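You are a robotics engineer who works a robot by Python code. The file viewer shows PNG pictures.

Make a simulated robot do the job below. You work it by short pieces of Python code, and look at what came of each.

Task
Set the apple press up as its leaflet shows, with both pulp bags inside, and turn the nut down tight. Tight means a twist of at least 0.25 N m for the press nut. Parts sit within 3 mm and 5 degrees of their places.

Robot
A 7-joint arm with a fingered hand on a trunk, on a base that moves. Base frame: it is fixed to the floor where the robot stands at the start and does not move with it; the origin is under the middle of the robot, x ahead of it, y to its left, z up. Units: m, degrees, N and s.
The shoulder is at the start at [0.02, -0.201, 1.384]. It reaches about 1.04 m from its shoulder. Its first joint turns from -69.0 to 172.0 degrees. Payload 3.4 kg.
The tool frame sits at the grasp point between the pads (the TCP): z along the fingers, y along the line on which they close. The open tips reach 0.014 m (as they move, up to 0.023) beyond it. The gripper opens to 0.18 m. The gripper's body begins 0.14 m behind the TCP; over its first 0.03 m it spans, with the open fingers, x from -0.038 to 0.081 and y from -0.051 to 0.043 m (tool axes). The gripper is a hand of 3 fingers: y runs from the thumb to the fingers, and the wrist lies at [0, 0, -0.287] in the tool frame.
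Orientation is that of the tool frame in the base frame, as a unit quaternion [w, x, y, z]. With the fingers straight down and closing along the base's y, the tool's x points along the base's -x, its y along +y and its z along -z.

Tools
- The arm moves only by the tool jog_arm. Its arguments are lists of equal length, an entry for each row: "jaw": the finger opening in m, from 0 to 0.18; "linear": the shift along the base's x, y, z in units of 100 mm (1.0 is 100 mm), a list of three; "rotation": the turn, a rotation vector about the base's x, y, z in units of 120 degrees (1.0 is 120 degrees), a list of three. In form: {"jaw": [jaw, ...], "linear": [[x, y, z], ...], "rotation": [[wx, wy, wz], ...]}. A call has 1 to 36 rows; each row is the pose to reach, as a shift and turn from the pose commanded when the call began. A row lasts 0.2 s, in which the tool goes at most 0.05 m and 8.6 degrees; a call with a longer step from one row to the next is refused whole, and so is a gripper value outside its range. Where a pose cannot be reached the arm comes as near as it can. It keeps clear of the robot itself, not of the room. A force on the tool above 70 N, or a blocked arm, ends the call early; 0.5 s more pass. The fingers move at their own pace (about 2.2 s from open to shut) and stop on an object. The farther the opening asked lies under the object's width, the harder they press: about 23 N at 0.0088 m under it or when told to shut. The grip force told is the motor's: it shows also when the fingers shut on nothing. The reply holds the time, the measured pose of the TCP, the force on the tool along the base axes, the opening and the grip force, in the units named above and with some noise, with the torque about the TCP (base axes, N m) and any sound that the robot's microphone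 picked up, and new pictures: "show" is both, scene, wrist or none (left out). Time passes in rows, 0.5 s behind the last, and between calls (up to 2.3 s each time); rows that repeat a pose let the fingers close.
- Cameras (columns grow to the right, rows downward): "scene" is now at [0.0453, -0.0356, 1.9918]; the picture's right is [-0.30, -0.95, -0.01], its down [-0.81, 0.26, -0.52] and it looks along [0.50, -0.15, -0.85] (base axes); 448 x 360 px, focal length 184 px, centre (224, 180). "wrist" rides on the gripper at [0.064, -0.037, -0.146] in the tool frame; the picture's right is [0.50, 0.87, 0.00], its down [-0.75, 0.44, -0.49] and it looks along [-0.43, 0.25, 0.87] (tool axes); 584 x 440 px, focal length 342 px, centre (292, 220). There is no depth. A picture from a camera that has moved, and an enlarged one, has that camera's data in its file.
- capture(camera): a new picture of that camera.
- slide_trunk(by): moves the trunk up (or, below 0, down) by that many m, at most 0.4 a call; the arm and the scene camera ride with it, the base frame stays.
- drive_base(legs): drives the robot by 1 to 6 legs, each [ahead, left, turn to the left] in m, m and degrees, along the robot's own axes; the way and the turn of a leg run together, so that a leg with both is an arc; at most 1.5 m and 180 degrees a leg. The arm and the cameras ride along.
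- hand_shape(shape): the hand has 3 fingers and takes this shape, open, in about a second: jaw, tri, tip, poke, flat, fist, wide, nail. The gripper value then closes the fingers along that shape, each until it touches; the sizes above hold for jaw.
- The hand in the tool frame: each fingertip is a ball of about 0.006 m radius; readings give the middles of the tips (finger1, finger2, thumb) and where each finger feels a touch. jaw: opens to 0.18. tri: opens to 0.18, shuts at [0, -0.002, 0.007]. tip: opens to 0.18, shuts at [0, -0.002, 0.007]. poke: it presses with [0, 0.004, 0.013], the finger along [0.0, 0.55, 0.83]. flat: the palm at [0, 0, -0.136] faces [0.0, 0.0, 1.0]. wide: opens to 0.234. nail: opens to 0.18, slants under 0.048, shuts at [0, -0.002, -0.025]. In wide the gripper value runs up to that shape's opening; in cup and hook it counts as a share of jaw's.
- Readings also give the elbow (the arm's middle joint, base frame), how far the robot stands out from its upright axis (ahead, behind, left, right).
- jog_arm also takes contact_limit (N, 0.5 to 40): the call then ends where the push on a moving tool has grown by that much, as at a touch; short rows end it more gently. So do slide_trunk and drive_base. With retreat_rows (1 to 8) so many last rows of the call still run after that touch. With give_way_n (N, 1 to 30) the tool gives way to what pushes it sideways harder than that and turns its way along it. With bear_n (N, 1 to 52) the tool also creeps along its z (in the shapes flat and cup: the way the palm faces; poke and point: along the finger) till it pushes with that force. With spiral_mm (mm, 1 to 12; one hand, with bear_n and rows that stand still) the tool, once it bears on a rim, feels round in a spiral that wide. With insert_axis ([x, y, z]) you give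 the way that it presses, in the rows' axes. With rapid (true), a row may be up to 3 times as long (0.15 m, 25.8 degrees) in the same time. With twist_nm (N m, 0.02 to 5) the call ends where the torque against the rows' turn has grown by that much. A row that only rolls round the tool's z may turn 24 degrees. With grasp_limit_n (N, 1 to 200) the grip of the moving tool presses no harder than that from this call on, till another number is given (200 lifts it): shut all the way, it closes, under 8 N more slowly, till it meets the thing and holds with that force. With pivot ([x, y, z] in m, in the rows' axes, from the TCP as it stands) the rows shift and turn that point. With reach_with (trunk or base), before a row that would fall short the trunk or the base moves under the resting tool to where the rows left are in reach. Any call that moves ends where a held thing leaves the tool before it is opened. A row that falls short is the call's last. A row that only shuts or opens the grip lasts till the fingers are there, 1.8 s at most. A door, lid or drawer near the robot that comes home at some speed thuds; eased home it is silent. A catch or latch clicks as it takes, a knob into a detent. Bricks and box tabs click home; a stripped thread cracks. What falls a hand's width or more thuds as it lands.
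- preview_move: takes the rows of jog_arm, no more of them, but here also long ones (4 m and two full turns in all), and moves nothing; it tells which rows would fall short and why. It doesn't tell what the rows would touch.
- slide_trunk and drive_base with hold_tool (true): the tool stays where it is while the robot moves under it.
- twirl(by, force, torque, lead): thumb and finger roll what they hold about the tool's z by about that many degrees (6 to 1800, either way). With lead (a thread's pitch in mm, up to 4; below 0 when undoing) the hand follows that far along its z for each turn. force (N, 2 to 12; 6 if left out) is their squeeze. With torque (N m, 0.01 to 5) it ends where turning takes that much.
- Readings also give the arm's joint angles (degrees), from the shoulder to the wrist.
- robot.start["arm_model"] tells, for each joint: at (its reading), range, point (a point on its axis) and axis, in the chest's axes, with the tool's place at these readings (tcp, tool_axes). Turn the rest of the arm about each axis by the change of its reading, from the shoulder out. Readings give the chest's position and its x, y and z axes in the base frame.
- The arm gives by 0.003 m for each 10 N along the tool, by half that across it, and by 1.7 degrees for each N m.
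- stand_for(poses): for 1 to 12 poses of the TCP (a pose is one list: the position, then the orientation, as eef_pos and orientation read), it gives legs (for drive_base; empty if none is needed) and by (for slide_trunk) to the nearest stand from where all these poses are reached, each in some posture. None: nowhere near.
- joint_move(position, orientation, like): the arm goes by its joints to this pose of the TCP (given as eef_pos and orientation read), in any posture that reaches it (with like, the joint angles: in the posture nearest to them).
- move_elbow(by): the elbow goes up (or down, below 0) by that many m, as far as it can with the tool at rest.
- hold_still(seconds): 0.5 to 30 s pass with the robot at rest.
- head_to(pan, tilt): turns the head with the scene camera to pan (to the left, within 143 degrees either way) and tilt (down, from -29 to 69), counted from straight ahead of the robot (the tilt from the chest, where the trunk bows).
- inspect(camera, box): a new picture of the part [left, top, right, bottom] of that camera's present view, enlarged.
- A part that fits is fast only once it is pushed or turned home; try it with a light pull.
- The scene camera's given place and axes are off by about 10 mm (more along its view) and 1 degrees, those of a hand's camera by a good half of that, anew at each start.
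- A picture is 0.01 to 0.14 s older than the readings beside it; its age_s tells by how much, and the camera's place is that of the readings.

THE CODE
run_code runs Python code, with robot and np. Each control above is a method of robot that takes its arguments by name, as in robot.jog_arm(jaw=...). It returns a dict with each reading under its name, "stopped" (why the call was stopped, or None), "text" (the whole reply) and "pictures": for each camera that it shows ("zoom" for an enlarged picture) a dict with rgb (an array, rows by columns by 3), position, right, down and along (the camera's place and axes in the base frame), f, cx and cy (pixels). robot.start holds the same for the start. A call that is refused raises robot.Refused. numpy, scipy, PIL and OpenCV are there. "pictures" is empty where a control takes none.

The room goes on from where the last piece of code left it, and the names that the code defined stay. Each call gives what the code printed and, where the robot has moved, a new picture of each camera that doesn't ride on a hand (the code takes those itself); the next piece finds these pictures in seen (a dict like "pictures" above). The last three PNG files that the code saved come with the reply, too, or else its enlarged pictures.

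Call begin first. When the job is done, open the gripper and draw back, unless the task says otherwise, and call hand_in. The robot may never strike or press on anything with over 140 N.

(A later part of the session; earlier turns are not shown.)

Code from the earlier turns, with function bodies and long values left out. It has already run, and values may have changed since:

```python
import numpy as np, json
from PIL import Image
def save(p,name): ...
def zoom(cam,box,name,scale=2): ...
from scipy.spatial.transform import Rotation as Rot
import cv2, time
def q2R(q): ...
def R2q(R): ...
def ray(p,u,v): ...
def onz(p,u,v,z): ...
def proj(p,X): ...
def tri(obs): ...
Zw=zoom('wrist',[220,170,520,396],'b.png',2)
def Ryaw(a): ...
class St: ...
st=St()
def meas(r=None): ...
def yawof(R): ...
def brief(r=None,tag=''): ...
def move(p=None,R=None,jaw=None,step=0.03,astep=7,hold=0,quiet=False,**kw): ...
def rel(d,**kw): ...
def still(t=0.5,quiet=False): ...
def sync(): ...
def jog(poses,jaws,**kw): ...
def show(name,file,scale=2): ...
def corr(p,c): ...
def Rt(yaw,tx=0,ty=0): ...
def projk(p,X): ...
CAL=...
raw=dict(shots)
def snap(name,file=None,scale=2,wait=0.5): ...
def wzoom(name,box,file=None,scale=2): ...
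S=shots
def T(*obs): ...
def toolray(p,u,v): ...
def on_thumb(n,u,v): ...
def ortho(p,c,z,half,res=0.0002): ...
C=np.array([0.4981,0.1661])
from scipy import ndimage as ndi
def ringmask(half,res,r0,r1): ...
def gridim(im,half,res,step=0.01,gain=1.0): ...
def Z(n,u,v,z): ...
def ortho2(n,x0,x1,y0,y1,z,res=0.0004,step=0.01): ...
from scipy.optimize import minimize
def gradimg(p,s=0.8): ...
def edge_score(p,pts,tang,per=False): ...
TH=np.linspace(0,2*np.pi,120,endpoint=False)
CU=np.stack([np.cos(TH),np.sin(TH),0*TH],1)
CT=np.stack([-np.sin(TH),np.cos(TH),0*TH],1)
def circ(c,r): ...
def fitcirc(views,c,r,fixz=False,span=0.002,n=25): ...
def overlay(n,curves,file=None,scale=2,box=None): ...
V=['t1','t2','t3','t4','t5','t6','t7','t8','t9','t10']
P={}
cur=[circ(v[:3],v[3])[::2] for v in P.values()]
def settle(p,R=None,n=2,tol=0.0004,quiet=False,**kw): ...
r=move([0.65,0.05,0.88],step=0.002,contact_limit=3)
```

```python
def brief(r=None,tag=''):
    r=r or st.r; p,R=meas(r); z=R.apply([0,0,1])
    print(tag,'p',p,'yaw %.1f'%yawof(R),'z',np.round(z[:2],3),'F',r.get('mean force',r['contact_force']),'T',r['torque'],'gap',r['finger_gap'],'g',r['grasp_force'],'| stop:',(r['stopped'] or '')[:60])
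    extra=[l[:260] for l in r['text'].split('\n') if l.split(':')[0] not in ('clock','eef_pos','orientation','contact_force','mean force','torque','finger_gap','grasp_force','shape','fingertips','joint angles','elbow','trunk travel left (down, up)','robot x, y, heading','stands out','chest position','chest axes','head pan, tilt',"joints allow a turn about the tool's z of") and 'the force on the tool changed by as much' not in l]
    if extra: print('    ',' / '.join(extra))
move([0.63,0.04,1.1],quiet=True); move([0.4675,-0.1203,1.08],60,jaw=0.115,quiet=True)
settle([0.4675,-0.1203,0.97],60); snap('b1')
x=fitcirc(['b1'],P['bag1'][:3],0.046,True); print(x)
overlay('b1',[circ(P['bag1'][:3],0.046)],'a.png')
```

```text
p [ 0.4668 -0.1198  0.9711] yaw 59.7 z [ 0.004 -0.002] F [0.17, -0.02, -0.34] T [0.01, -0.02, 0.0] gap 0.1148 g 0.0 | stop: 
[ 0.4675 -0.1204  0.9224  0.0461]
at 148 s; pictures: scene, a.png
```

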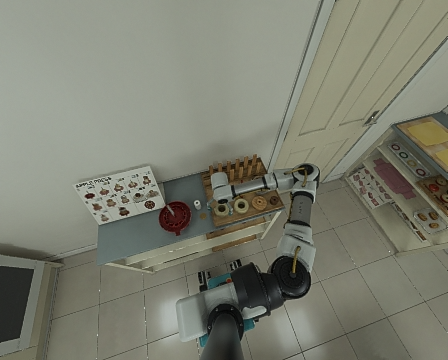

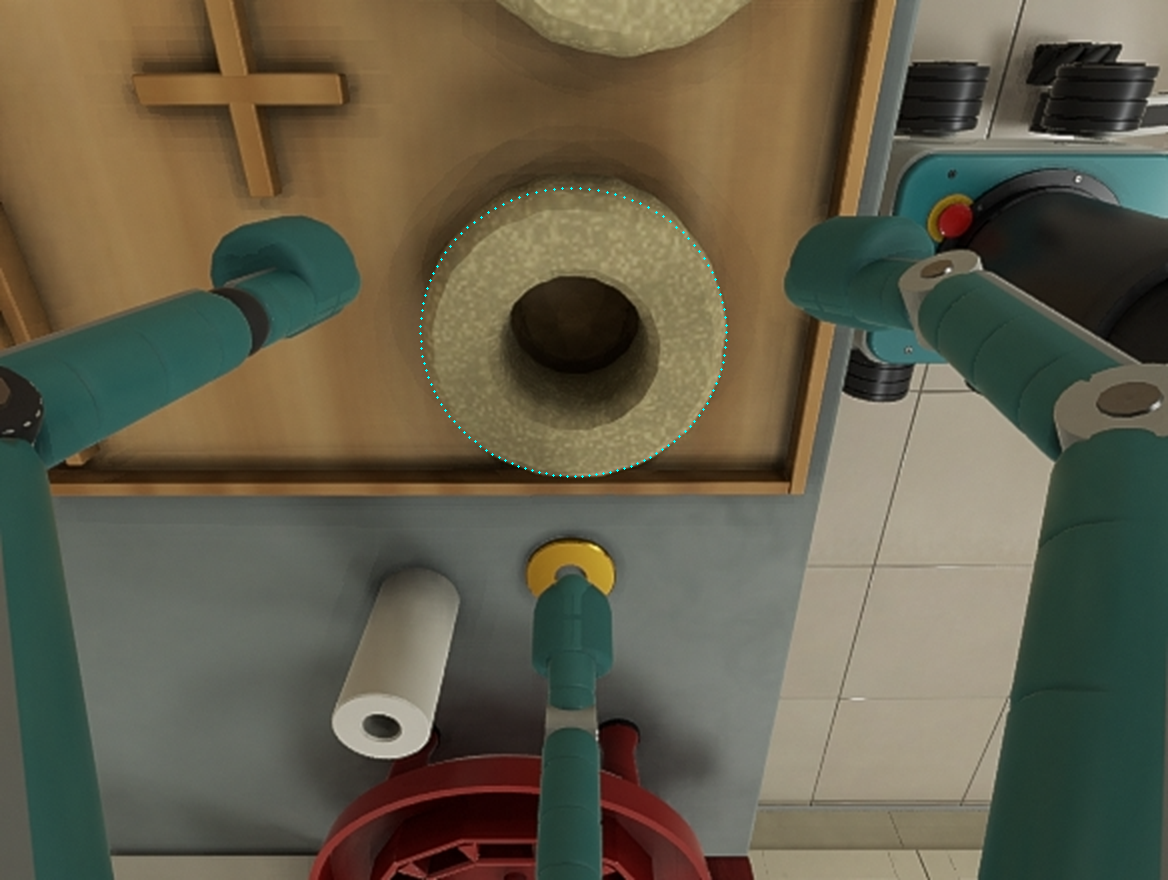

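```python
def grip(j,limit=None,n=4,**kw):
    if limit: kw['grasp_limit_n']=limit
    r=jog([(st.p,st.R)]*n,[j]*n,**kw); brief(r); print('   tips',r['fingertips']); return r
move([0.4675,-0.1203,0.922],60,step=0.005,contact_limit=4)
settle([0.4675,-0.1203,0.922],60,n=1)
grip(0.07,10)
still()
rel([0,0,0.03],step=0.008); still(1); snap('b1h','a.png')
```

```text
p [ 0.4698 -0.1192  0.9233] yaw 59.7 z [ 0.004 -0.002] F [1.1, -0.9, 0.7] T [0.0, -0.02, 0.02] gap 0.1148 g 0.1 | stop: 
 p [ 0.4654 -0.122   0.9223] yaw 60.2 z [-0.005  0.004] F [0.13, 0.3, -0.21] T [-0.01, 0.03, 0.01] gap 0.1148 g 0.1 | stop: 
 p [ 0.4654 -0.122   0.922 ] yaw 60.2 z [-0.006  0.006] F [0.42, 0.08, -0.06] T [0.01, 0.06, 0.02] gap 0.086 g 10.6 | stop: 
     touch: [[0.0384, 0.0203, 0.0067], [-0.04, 0.0252, 0.0068], [-0.0001, -0.046, 0.0073]]
   tips [[0.0404, 0.0246, 0.0071], [-0.044, 0.0258, 0.0069], [-0.0007, -0.05, 0.0073]]
 p [ 0.4654 -0.122   0.922 ] yaw 60.2 z [-0.006  0.006] F [0.0, -0.05, 0.32] T [0.02, 0.02, 0.0] gap 0.086 g 10.0 | stop: 
     touch: [[0.0376, 0.0211, 0.007], [-0.0411, 0.0254, 0.0069], [-0.0001, -0.0462, 0.0074]]
 p [ 0.4655 -0.121   0.9507] yaw 60.2 z [-0.005  0.004] F [0.2, 0.5, -1.1] T [-0.01, 0.0, 0.0] gap 0.0862 g 10.2 | stop: 
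     touch: [[0.0369, 0.0217, 0.0073], [-0.0409, 0.0242, 0.0069], [-0.0005, -0.0455, 0.0065]]
 p [ 0.4659 -0.121   0.9508] yaw 60.2 z [-0.005  0.004] F [0.02, 0.17, -1.93] T [-0.03, 0.01, 0.01] gap 0.0862 g 10.5 | stop: 
     touch: [[0.0372, 0.0217, 0.0065], [-0.0408, 0.0236, 0.0064], [-0.0003, -0.0459, 0.0075]]
at 157 s; pictures: scene, a.png
```

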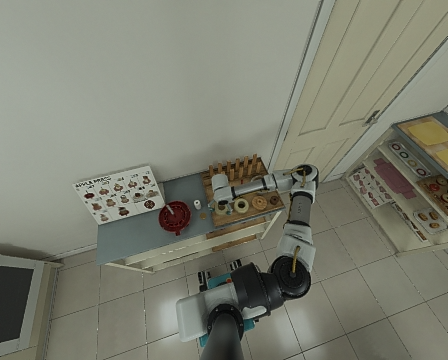

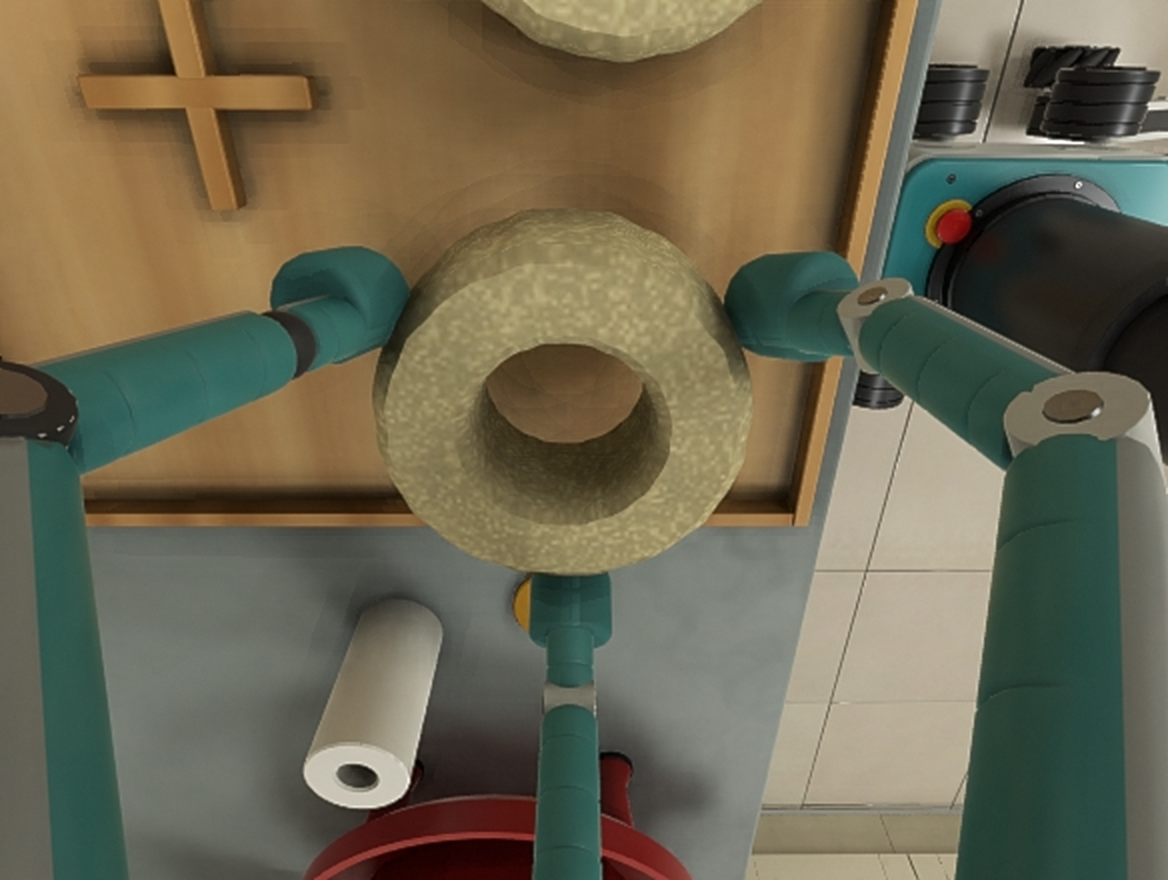

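```python
def seg(a,b,n):
    a=np.array(a,float);b=np.array(b,float); t=(np.arange(n)+0.5)/n
    return a+(b-a)*t[:,None], np.tile((b-a)/np.linalg.norm(b-a),(n,1))
def ringmodel(ao=0.068,ai=0.048,ro=0.064,ri=0.051,hw=0.0122,parts='oisw'):
    Ps=[];Ts=[]
    for k in range(12):
        Rz=Rot.from_euler('z',30*k,degrees=True); L=[]
        if 'o' in parts: L.append(seg([ao,-0.016,0],[ao,0.016,0],8))
        if 'i' in parts: L.append(seg([ai,-0.011,0],[ai,0.011,0],6))
        if 's' in parts: L+= [seg([ro,-0.011,0],[ro,0.011,0],6),seg([ri,-0.011,0],[ri,0.011,0],6)]
        if 'w' in parts: L+= [seg([0.053,hw,0],[0.063,hw,0],3),seg([0.053,-hw,0],[0.063,-hw,0],3)]
        for a,b in L: Ps.append(Rz.apply(a));Ts.append(Rz.apply(b))
    return np.vstack(Ps),np.vstack(Ts)
def nm(f,x0,steps,it=2):
    x=np.array(x0,float)
    for i in range(it):
        s=minimize(f,x,method='Nelder-Mead',options=dict(initial_simplex=np.vstack([x,x+np.diag(steps)]),xatol=1e-5,fatol=1e-4,maxiter=3000)); x=s.x
    return x,-s.fun
for n,c0 in (('p1z',(0.4967,0.1656)),('p3z',(0.4983,0.167)),('p4z',(0.4992,0.1653)),('p2z',(0.498,0.166))):
    def f(x):
        p_,t_=ringmodel(*x[3:8]); Rz=Rot.from_euler('z',x[2]); return -edge_score(S[n],Rz.apply(p_)+[x[0],x[1],0.947],Rz.apply(t_))
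    print(n,*nm(f,[*c0,0,0.068,0.048,0.064,0.051,0.0122],[.0004,.0004,.004]+[.0003]*5))
x=fitcirc(['p1','p2','p3','p4','l1','t9','h_jaw40','t3'],[0.498,0.166,0.943],0.1,span=0.004); print('rim',x)
overlay('p1z',[circ(x[:3],x[3]),ringmodel()[0]+[0.4967,0.1656,0.947]],'a.png')
```

```text
p1z [ 0.4968  0.1655 -0.0025  0.0679  0.0483  0.0638  0.0512  0.0123] 5.906160501318888
p3z [ 0.4982  0.1668 -0.0012  0.0679  0.0483  0.0638  0.051   0.0123] 3.9980744256103136
p4z [0.499  0.1652 0.0005 0.0677 0.048  0.0635 0.0509 0.0122] 4.672098835903001
p2z [0.4988 0.1654 0.0006 0.0679 0.0482 0.0639 0.051  0.0123] 4.498631357448359
rim [0.4986 0.1668 0.9391 0.0939]
at 157 s; pictures: a.png
```

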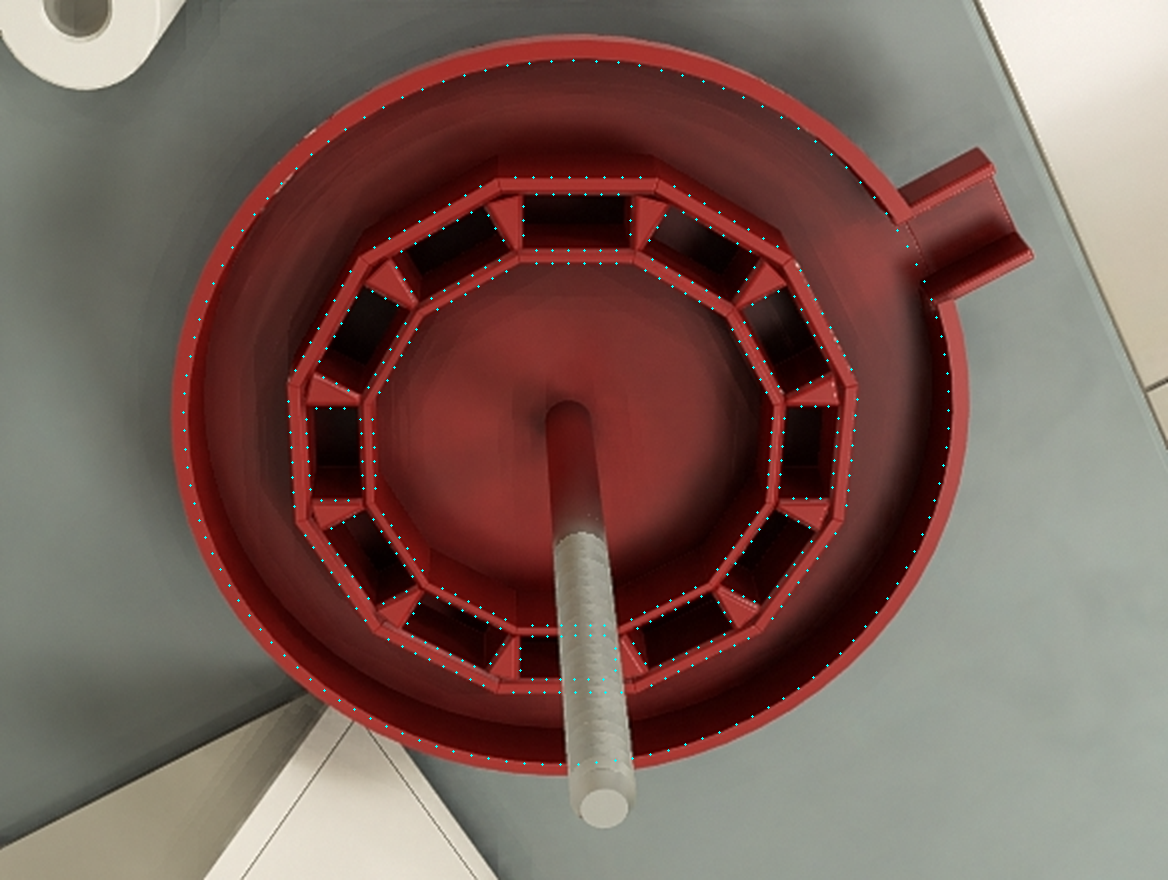

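```python
RM=ringmodel(0.0679,0.0482,0.0638,0.051,0.0123); ZR=0.947
def fitring(n,c0=None,z=None,span=0.003,freez=False,ang=0.0):
    c0=C if c0 is None else c0; z=ZR if z is None else z
    def f(x):
        Rz=Rot.from_euler('z',x[2]); return -edge_score(S[n],Rz.apply(RM[0])+[x[0],x[1],x[3] if freez else z],Rz.apply(RM[1]))
    g=np.arange(-span,span+1e-9,0.0005)
    x0=min(([c0[0]+a,c0[1]+b,ang]+([z] if freez else []) for a in g for b in g),key=f)
    return nm(f,x0,[.0003,.0003,.004]+([.001] if freez else []),1)
def settle(p,R=None,n=4,tol=0.0005,atol=0.2,gain=0.65,quiet=False,**kw):
    p=np.array(p,float); R=st.R if R is None else (Ryaw(R) if np.isscalar(R) else R)
    for i in range(n+1):
        still(0.5,True); mp,mR=meas(); e=p-mp; a=(R*mR.inv()).as_rotvec()
        if (np.linalg.norm(e)<tol and np.degrees(np.linalg.norm(a))<atol) or i==n: break
        g=1.0 if np.linalg.norm(e)>0.006 else gain
        r=move(st.p+g*e,Rot.from_rotvec(g*a)*st.R,quiet=True,**kw)
        if r['stopped']: return r
    if not quiet: brief(tag='settled(%d)'%i)
    return st.r
def tipcirc(r=None):
    t=np.array((r or st.r)['fingertips'])[:,:2]; A=np.c_[2*t,np.ones(3)]; s=np.linalg.solve(A,(t**2).sum(1)); return np.r_[s[:2],np.sqrt(s[2]+s[0]**2+s[1]**2)]
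def tipmean(n=6):
    return np.mean([still(0.5,True)['fingertips'] for i in range(n)],0)
def heldcirc(n,c_t,r,span=0.002):
    # circle fixed in the tool frame, given z in tool frame; returns tool x,y,r
    Pp,R=S[n]['tcp']
    def f(x): return -edge_score(S[n],Pp+R.apply(circ([x[0],x[1],c_t[2]],x[2])),R.apply(CT))
    g=np.arange(-span,span+1e-9,0.0005)
    x0=min(([c_t[0]+a,c_t[1]+b,r+d] for a in g for b in g for d in(-0.0005,0,0.0005)),key=f)
    return nm(f,x0,[.0003]*3,1)
tm=tipmean(); print(tm,tipcirc({'fingertips':tm}))
print(heldcirc('b1h',[-0.002,0,0],0.046))
move([0.4675,-0.1203,1.16],step=0.02,quiet=True); move([0.498,0.166,1.16],60,step=0.025)
settle([0.498,0.166,1.15],60); snap('b1a','a.png'); print(fitring('b1a'))
```

```text
[[ 0.0413  0.0234  0.0069]
 [-0.0442  0.0248  0.0069]
 [-0.0007 -0.05    0.0073]] [-0.0018 -0.0006  0.0494]
(array([-0.0028,  0.0005,  0.046 ]), np.float64(3.204089343190493))
 p [0.4965 0.1654 1.1603] yaw 60.3 z [ 0.001 -0.002] F [0.4, -0.3, -2.1] T [0.02, -0.01, 0.01] gap 0.0861 g 9.7 | stop: 
     touch: [[0.039, 0.0211, 0.0079], [-0.0413, 0.0234, 0.0074], [-0.0001, -0.0468, 0.0072]]
settled(4) p [0.4981 0.1666 1.1503] yaw 59.8 z [-0.003  0.001] F [0.13, 0.21, -2.04] T [0.02, -0.01, 0.0] gap 0.0862 g 10.5 | stop: 
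     touch: [[0.038, 0.0204, 0.0069], [-0.0402, 0.0229, 0.0068], [-0.0003, -0.0466, 0.0072]]
(array([0.4962, 0.165 , 0.0029]), np.float64(4.103965800371356))
at 172 s; pictures: scene, a.png
```

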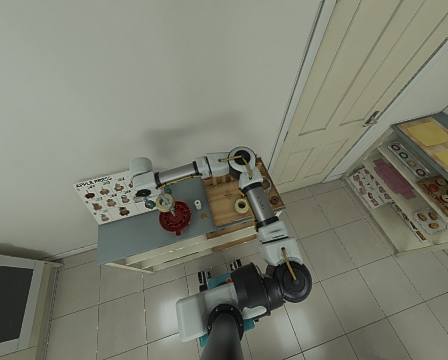

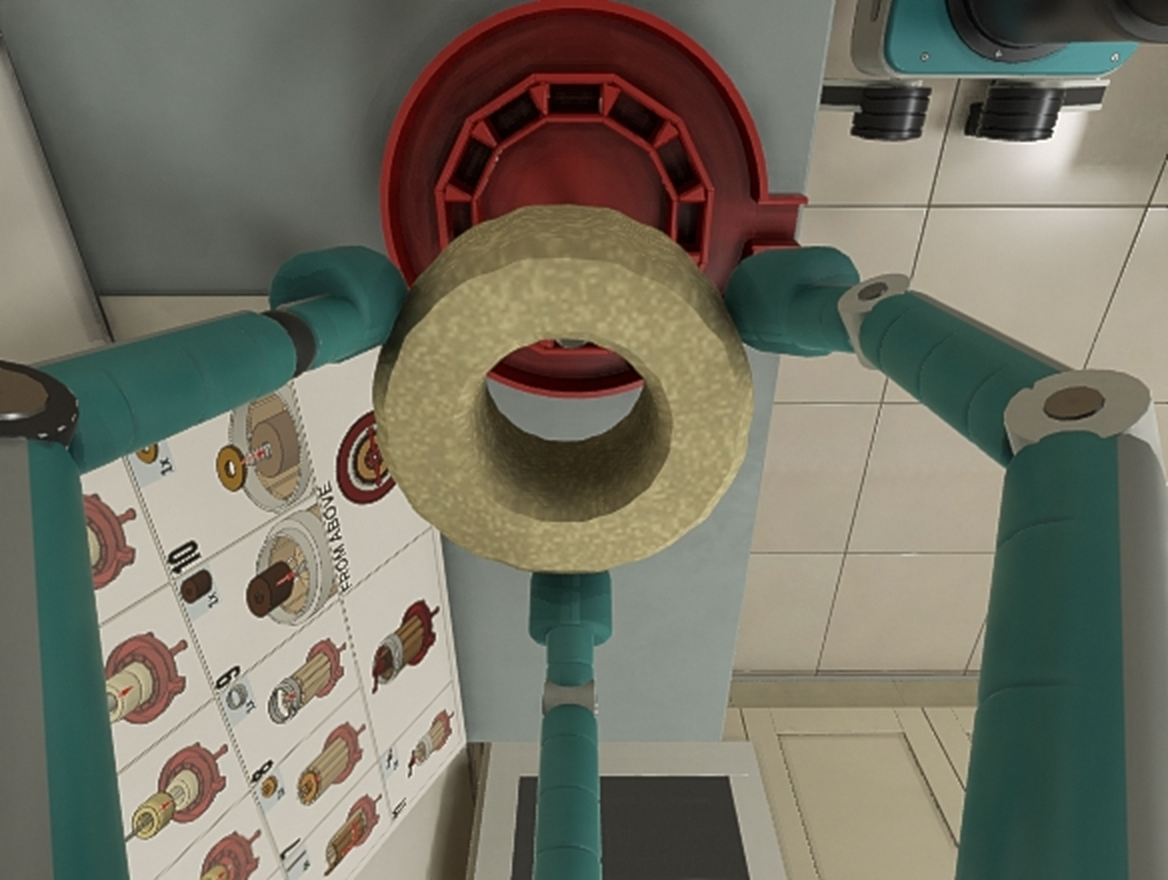

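```python
move([0.497,0.164,1.0],60,step=0.008,contact_limit=4)
settle([0.497,0.164,0.992],60); snap('b1b'); x,s=fitring('b1b'); print(x,s)
h,s=heldcirc('b1b',[-0.002,0,0],0.046); print(h,s); Pp,R=S['b1b']['tcp']; print('bag centre',Pp+R.apply([h[0],h[1],0]))
overlay('b1b',[RM[0]+[x[0],x[1],ZR],Pp+R.apply(circ([h[0],h[1],0],h[2]))],'a.png')
```

```text
p [0.4939 0.1627 1.0007] yaw 59.8 z [-0.003  0.001] F [0.8, 0.7, -2.0] T [-0.01, -0.01, 0.0] gap 0.0862 g 10.0 | stop: 
     touch: [[0.0382, 0.0206, 0.0075], [-0.0415, 0.0231, 0.0068], [-0.0006, -0.0467, 0.0077]]
settled(4) p [0.4979 0.1637 0.9937] yaw 60.3 z [ 0.002 -0.003] F [-0.25, -0.12, -1.67] T [-0.01, -0.04, 0.02] gap 0.0862 g 10.1 | stop: 
     touch: [[0.0374, 0.0212, 0.0073], [-0.0407, 0.0217, 0.0068], [0.0, -0.0459, 0.0072]]
[0.4976 0.1647 0.0025] 2.607797143976214
[-0.001   0.0006  0.0456] 5.119111662086785
bag centre [0.4978 0.1649 0.9937]
at 184 s; pictures: scene, a.png
```

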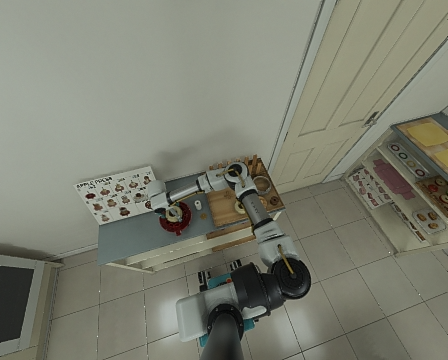

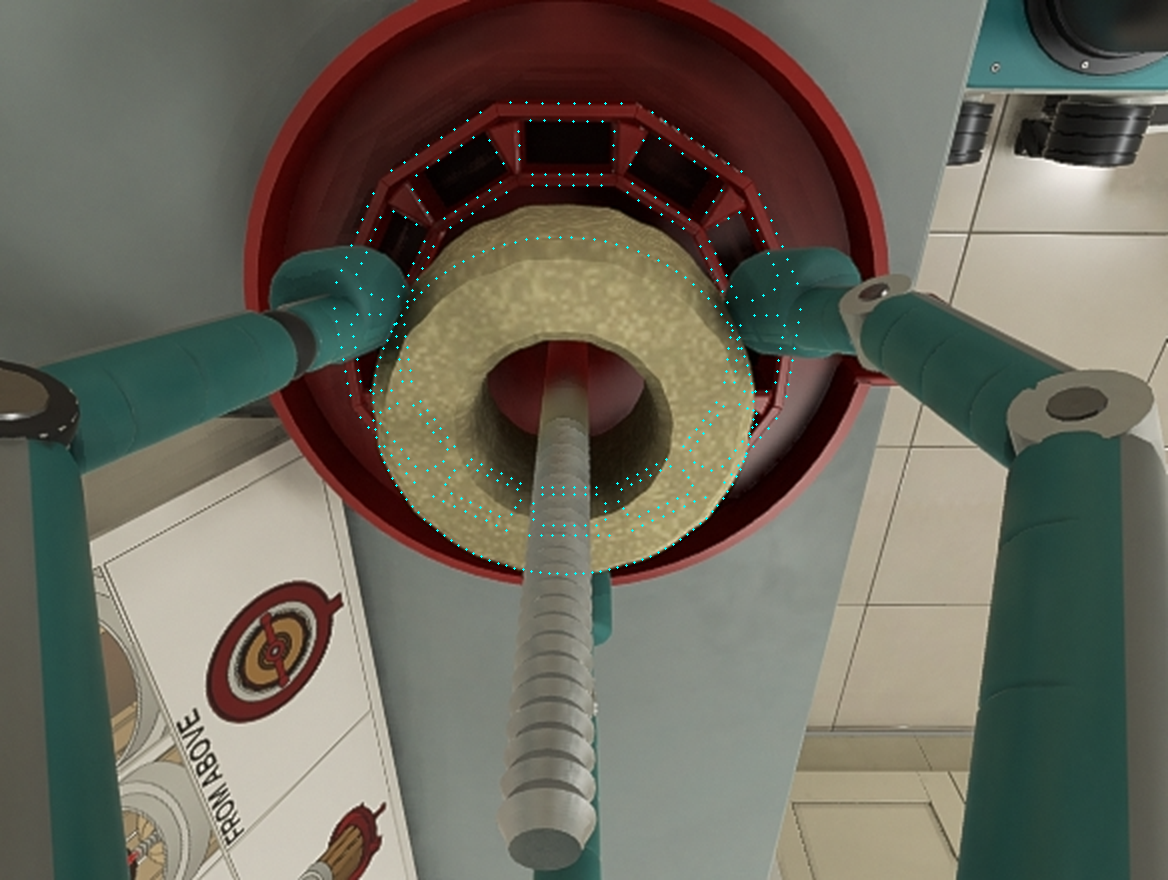

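```python
def descend(xy,z1,dz=0.005,cl=3,gain=0.6,R=None,verbose=True,step=0.0025):
    # step down, steering the measured xy onto the target; stops at contact
    xy=np.array(xy,float)
    while True:
        mp,mR=meas()
        if mp[2]<=z1+0.0004: break
        d=np.r_[gain*(xy-mp[:2]),-min(dz,mp[2]-z1)]
        r=move(st.p+d,quiet=True,step=step,contact_limit=cl)
        if verbose and not r['stopped']: print('  ',r['eef_pos'],r['contact_force'])
        if r['stopped']: return r
        if -d[2]<dz: break
    return st.r
r=descend([0.4978,0.1637],0.958); still()
```

```text
[0.4973, 0.1639, 0.9868] [0.4, -0.4, -1.7]
   [0.498, 0.1628, 0.9821] [-0.3, -0.1, -2.0]
   [0.4973, 0.163, 0.9763] [0.8, 0.6, -1.5]
   [0.499, 0.1639, 0.9728] [0.1, -0.2, -1.5]
   [0.4976, 0.1633, 0.9665] [-0.6, -0.1, -2.6]
   [0.4963, 0.1637, 0.9623] [-0.2, -0.5, -1.8]
 p [0.4973 0.1641 0.9591] yaw 60.2 z [0. 0.] F [-1.1, -0.7, -0.1] T [0.08, 0.04, 0.0] gap 0.0861 g 10.2 | stop: stopped in row 2: the force on the tool changed by as much a
     touch: [[0.0391, 0.0213, 0.0074], [-0.0404, 0.0241, 0.0078], [-0.0004, -0.0459, 0.008]]
 p [0.4974 0.1641 0.9591] yaw 60.2 z [0. 0.] F [-0.21, -0.71, 0.33] T [0.06, 0.05, 0.05] gap 0.086 g 9.8 | stop: 
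     touch: [[0.0389, 0.0211, 0.0062], [-0.0411, 0.0245, 0.0079], [-0.0003, -0.0459, 0.0071]]
at 193 s; pictures: scene
```

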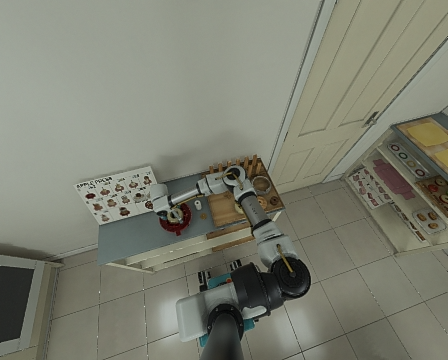

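```python
move(jaw=0.11,hold=2); rel([0,0,0.035],step=0.01); snap('b1c','a.png'); x,s=fitring('b1c'); print(x,s)
for z in (0.957,0.959,0.961): print(fitcirc(['b1c'],[x[0],x[1],z],0.046,True))
move([0.498,0.165,1.14],step=0.02); snap('b1d','b.png')
```

```text
p [0.4976 0.1644 0.9591] yaw 60.3 z [ 0.    -0.004] F [0.1, -0.15, -0.09] T [0.0, 0.01, 0.05] gap 0.1081 g 0.0 | stop: 
 p [0.4982 0.165  0.9947] yaw 60.3 z [ 0.002 -0.003] F [-0.8, -1.0, 0.1] T [0.03, 0.02, -0.01] gap 0.1082 g 0.1 | stop: 
[ 0.4976  0.1655 -0.0013] 4.126864955274889
[0.4984 0.1667 0.957  0.0468]
[0.4983 0.1659 0.959  0.0463]
[0.4983 0.165  0.961  0.0458]
 p [0.4988 0.1648 1.1398] yaw 60.3 z [-0.001 -0.003] F [0.0, -0.8, 0.2] T [0.01, 0.02, 0.01] gap 0.1082 g 0.1 | stop:
at 199 s; pictures: scene, a.png, b.png
```

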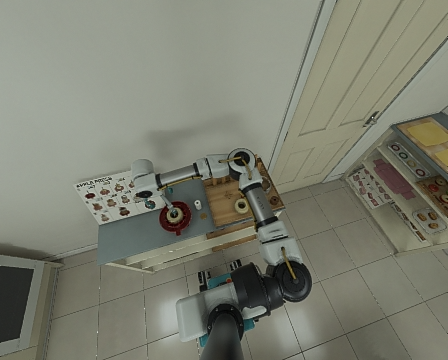

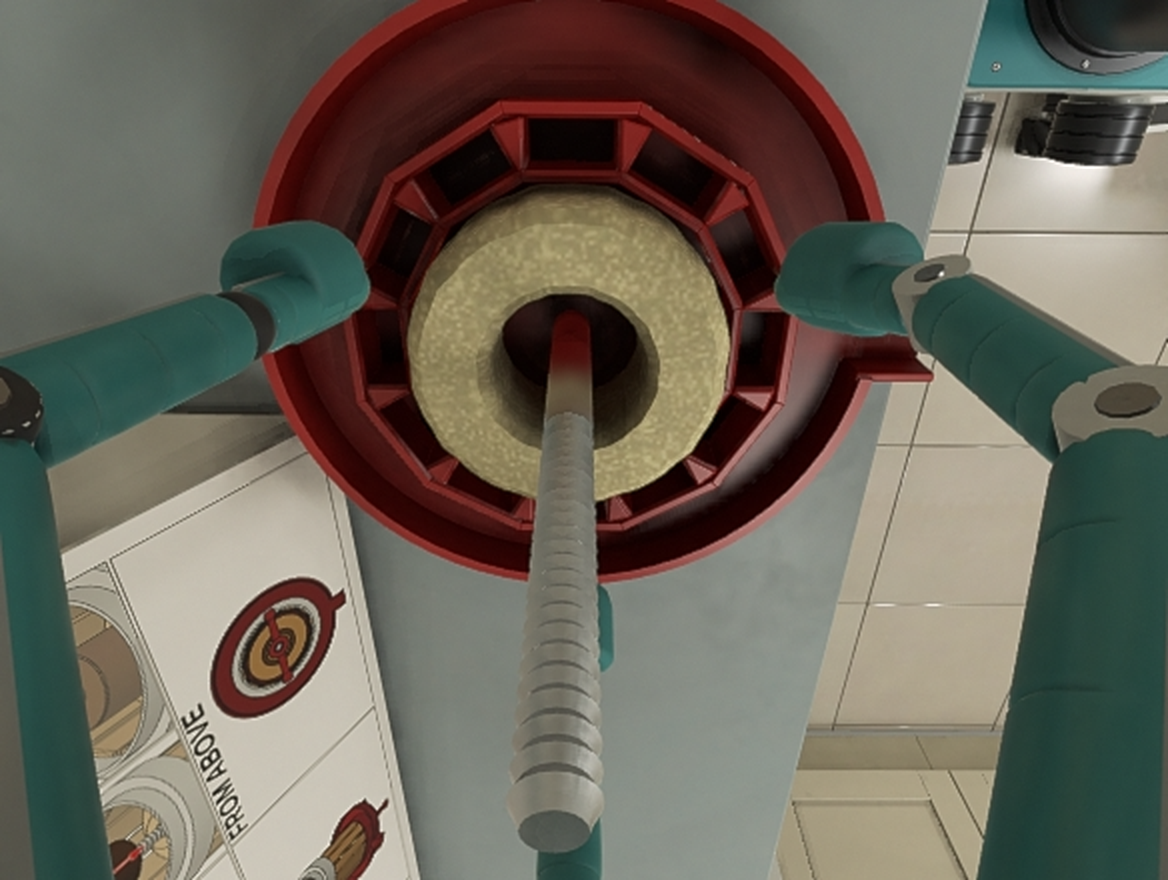

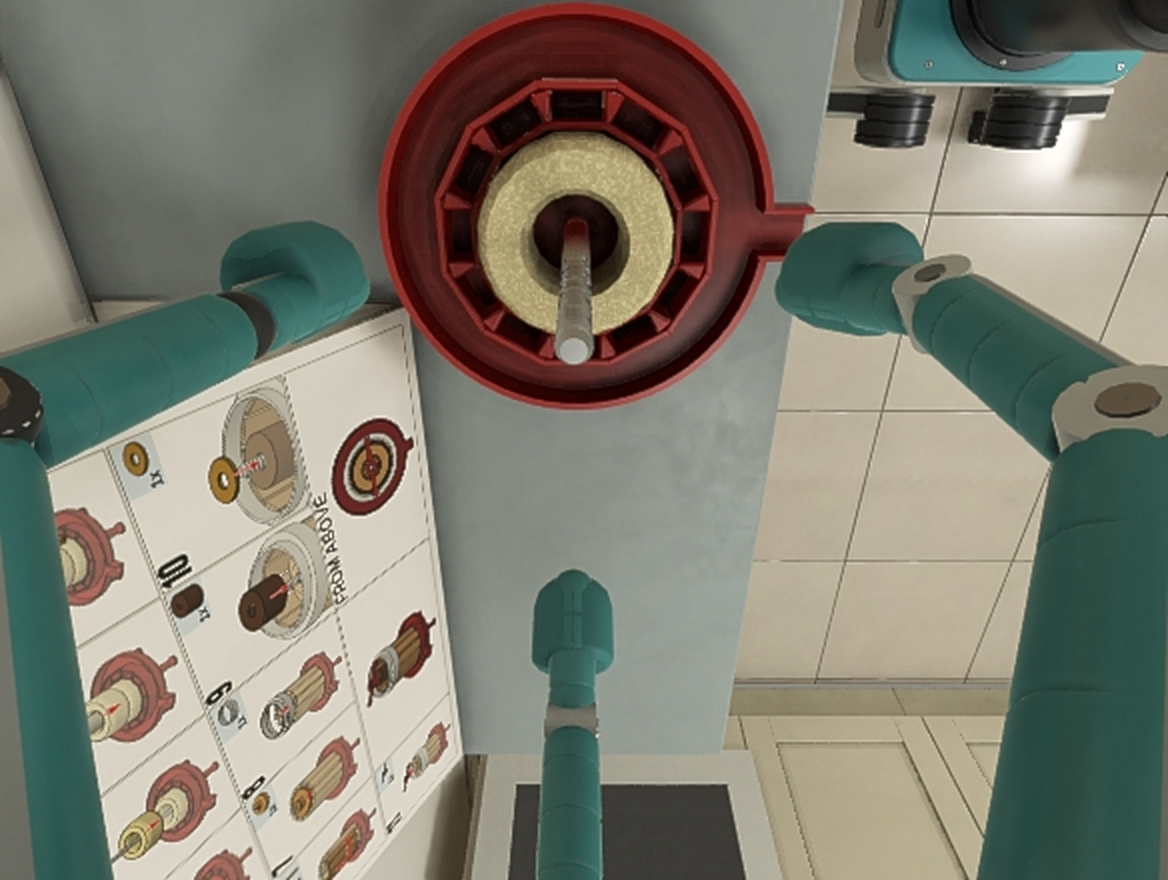

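```python
move([0.47,0.05,1.14],quiet=True); move([0.4542,-0.2438,1.08],90,jaw=0.115,quiet=True)
move([0.4542,-0.2438,0.97],quiet=True); settle([0.4542,-0.2438,0.97],90,n=2); snap('b2')
x=fitcirc(['b2'],[0.4542,-0.2438,0.9224],0.046,True); print(x)
overlay('b2',[circ(x[:3],0.046)],'a.png')
r=descend(x[:2],0.92,dz=0.012,step=0.004)
if not r['stopped']:
    grip(0.07,10); still(); zb2=meas()[0][2]
    rel([0,0,0.03],step=0.008); still(1); snap('b2h','b.png')
```

```text
settled(2) p [ 0.4559 -0.2449  0.9691] yaw 90.2 z [ 0.001 -0.001] F [0.08, -0.22, 0.42] T [0.01, -0.01, 0.0] gap 0.1134 g 0.1 | stop: 
[ 0.4532 -0.2461  0.9224  0.0456]
   [0.4557, -0.244, 0.9568] [-0.4, -0.2, -0.2]
   [0.4532, -0.2456, 0.9471] [-0.6, 0.2, 0.3]
   [0.4529, -0.2463, 0.9342] [0.9, 0.5, -0.9]
   [0.4538, -0.2464, 0.9228] [0.6, 1.3, 0.0]
   [0.4516, -0.2456, 0.9212] [0.2, -0.1, -0.4]
 p [ 0.4516 -0.2456  0.921 ] yaw 90.2 z [0. 0.] F [0.23, -0.28, 0.16] T [0.0, 0.02, 0.03] gap 0.0882 g 9.7 | stop: 
     touch: [[0.0392, 0.0222, 0.0067], [-0.0419, 0.024, 0.0066], [-0.0007, -0.0476, 0.0073]]
   tips [[0.0418, 0.0235, 0.0065], [-0.044, 0.0262, 0.0067], [-0.0002, -0.0506, 0.0067]]
 p [ 0.4516 -0.2456  0.921 ] yaw 90.2 z [0. 0.] F [0.49, -0.5, -0.04] T [-0.01, 0.03, -0.01] gap 0.0881 g 10.7 | stop: 
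     touch: [[0.0394, 0.0203, 0.0071], [-0.0418, 0.0243, 0.0073], [-0.0011, -0.0478, 0.0067]]
 p [ 0.4514 -0.2457  0.9488] yaw 90.2 z [ 0.001 -0.001] F [-0.3, 1.1, -1.8] T [0.0, 0.0, -0.02] gap 0.0882 g 10.1 | stop: 
     touch: [[0.0379, 0.0233, 0.0075], [-0.0425, 0.023, 0.007], [-0.0005, -0.0484, 0.0069]]
 p [ 0.4519 -0.2456  0.9492] yaw 90.2 z [0. 0.] F [0.09, -0.01, -2.01] T [-0.03, 0.0, 0.0] gap 0.0882 g 10.1 | stop: 
     touch: [[0.0379, 0.023, 0.0072], [-0.0425, 0.0235, 0.0069], [-0.0007, -0.0489, 0.0068]]
at 219 s; pictures: scene, a.png, b.png
```

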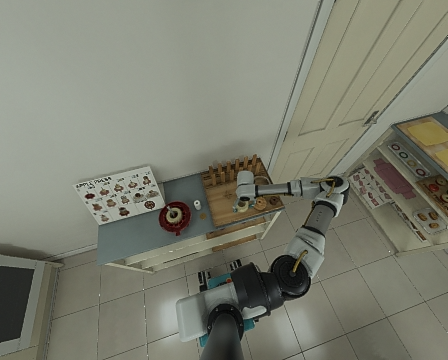

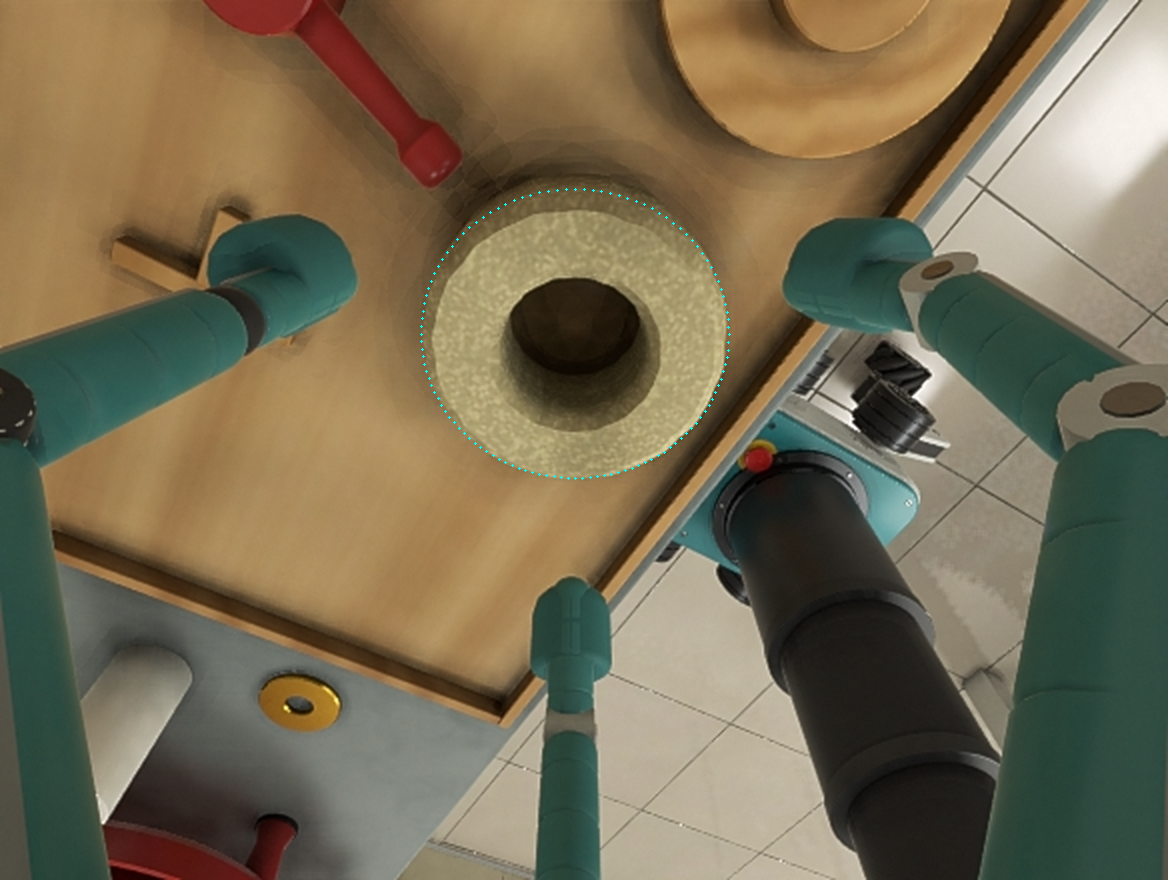

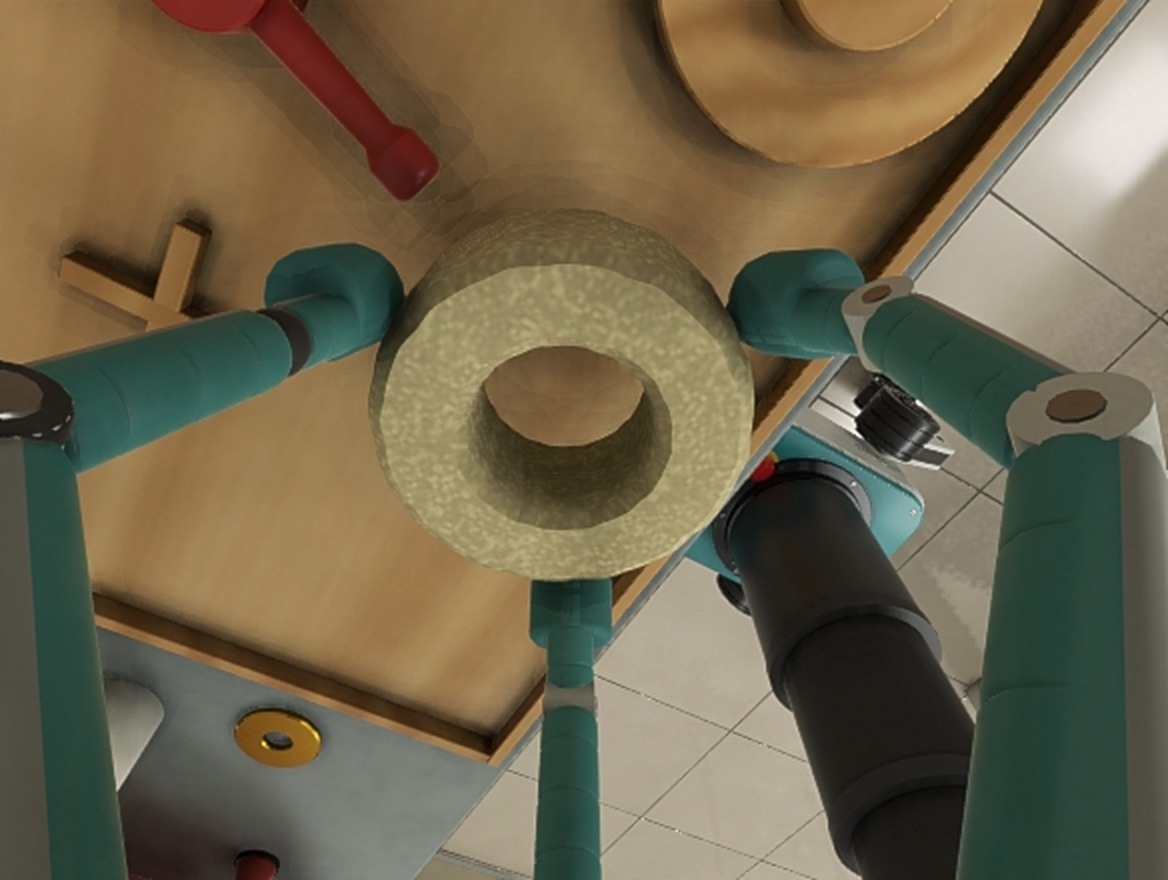

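```python
h,s=heldcirc('b2h',[-0.002,0,-0.001],0.046); print(h,s)
move([0.4542,-0.2438,1.16],step=0.02,quiet=True); move([0.497,0.164,1.16],60,step=0.025,quiet=True)
settle([0.497,0.164,1.15],60,n=1)
move(st.p+[0,0,-0.135],step=0.008,contact_limit=4)
still(); snap('b2b'); x,s=fitring('b2b'); print(x,s)
h,s=heldcirc('b2b',[-0.002,0,-0.001],0.046); print(h,s); Pp,R=S['b2b']['tcp']; print('bag centre',Pp+R.apply([h[0],h[1],0]))
overlay('b2b',[RM[0]+[x[0],x[1],ZR],Pp+R.apply(circ([h[0],h[1],-0.001],h[2]))],'a.png')
```

```text
[-0.0001  0.0007  0.046 ] 3.325993389672686
settled(1) p [0.497  0.1637 1.1519] yaw 60.3 z [-0.003  0.001] F [-0.19, 0.33, -1.78] T [0.0, 0.02, 0.01] gap 0.0885 g 10.0 | stop: 
     touch: [[0.0379, 0.0229, 0.0072], [-0.0426, 0.0229, 0.0071], [-0.0013, -0.0482, 0.0074]]
 p [0.4963 0.1643 1.0169] yaw 60.3 z [-0.001  0.002] F [0.1, 0.4, -1.7] T [-0.02, -0.01, 0.02] gap 0.0884 g 9.6 | stop: 
     touch: [[0.0363, 0.0234, 0.0075], [-0.0428, 0.0233, 0.0069], [-0.0009, -0.0472, 0.0066]]
 p [0.4962 0.1643 1.0166] yaw 60.3 z [-0.003  0.001] F [0.36, -0.34, -1.64] T [0.01, -0.03, 0.0] gap 0.0884 g 10.3 | stop: 
     touch: [[0.0367, 0.0224, 0.0062], [-0.0427, 0.0227, 0.0068], [-0.0012, -0.0471, 0.0063]]
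[ 0.4961  0.1652 -0.0022] 2.7552394851175133
[-0.0031  0.0018  0.0463] 3.9270904159098015
bag centre [0.4961 0.1678 1.0167]
at 234 s; pictures: scene, a.png
```

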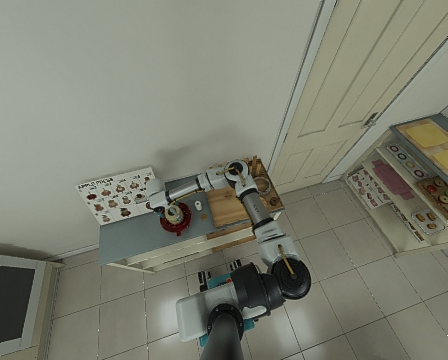

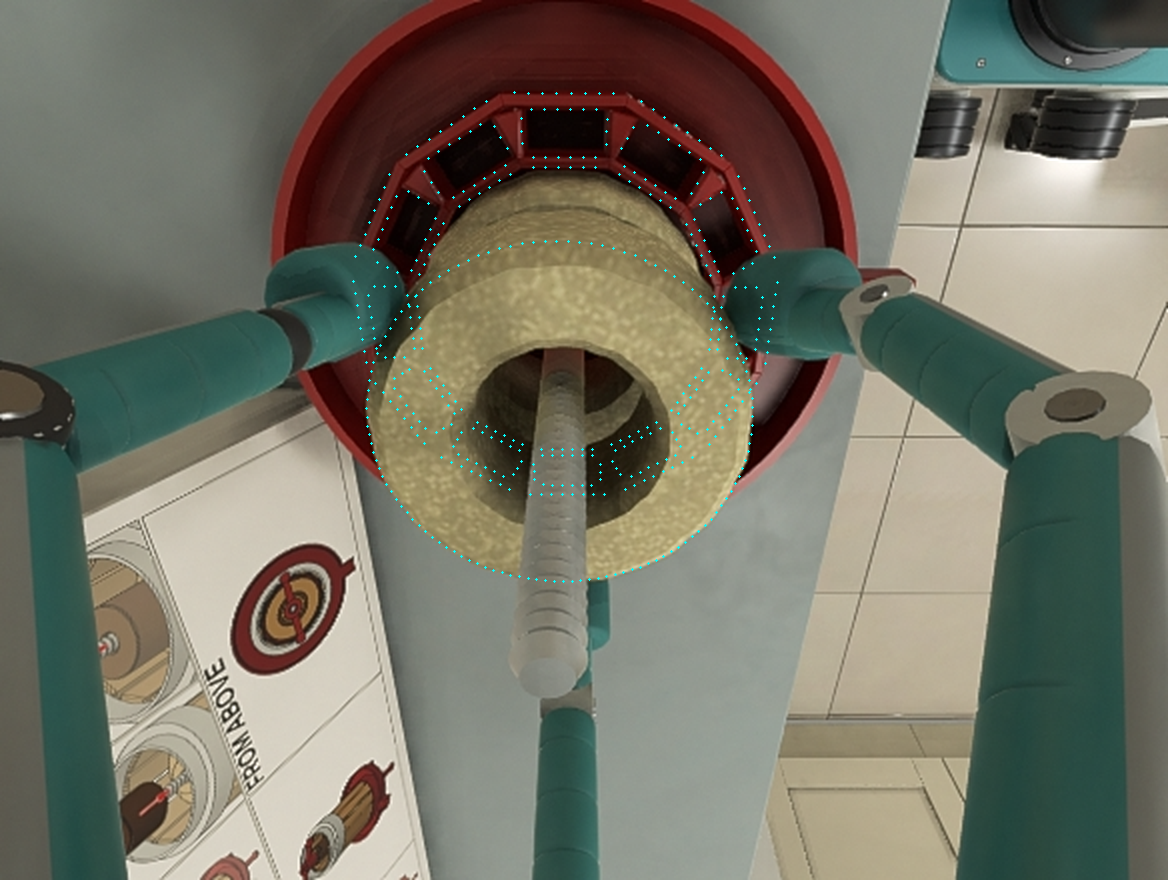

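```python
for n in ('t1','t2','t4','p1','p3','p4','b1h','b1a','b1b','b2h','b2b'):
    p=raw[n];Pp,R=p['tcp']; print(n,R.inv().apply(p['position']-Pp),R.inv().apply(p['right']),R.inv().apply(p['along']),proj(S[n],Pp))
```

```text
t1 [ 0.0649 -0.0385 -0.1456] [ 0.5002  0.8659 -0.0005] [-0.4272  0.2473  0.8696] [286.492  213.8189]
t2 [ 0.0655 -0.0359 -0.1454] [0.4999 0.8661 0.001 ] [-0.4279  0.246   0.8696] [281.7029 212.6171]
t4 [ 0.0641 -0.037  -0.1463] [ 0.5007  0.8656 -0.    ] [-0.4272  0.2471  0.8697] [284.6041 210.4355]
p1 [ 0.0658 -0.0358 -0.146 ] [ 0.4984  0.8669 -0.001 ] [-0.4265  0.2461  0.8704] [280.8638 212.8629]
p3 [ 0.0625 -0.0349 -0.1469] [0.4991 0.8666 0.0032] [-0.4283  0.2435  0.8701] [283.9089 205.8658]
p4 [ 0.0637 -0.0383 -0.1449] [ 0.4999  0.8661 -0.0009] [-0.4265  0.247   0.8701] [287.2455 212.7173]
b1h [ 0.0637 -0.0366 -0.1464] [ 0.502   0.8649 -0.0014] [-0.4249  0.2481  0.8706] [283.634  210.0671]
b1a [ 0.0652 -0.0362 -0.1441] [ 0.5012  0.8653 -0.0004] [-0.4263  0.2473  0.8701] [281.7558 214.0929]
b1b [ 0.0648 -0.0358 -0.1453] [ 0.4972  0.8676 -0.0016] [-0.426   0.2459  0.8706] [281.7973 212.0909]
b2h [ 0.0663 -0.0358 -0.1449] [ 0.5007  0.8656 -0.0008] [-0.4257  0.247   0.8705] [280.0261 214.8622]
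b2b [ 0.0647 -0.0342 -0.1458] [0.4981 0.8671 0.0017] [-0.4275  0.2437  0.8706] [280.0151 209.8735]
at 234 s; pictures: none, as the robot has not moved
```

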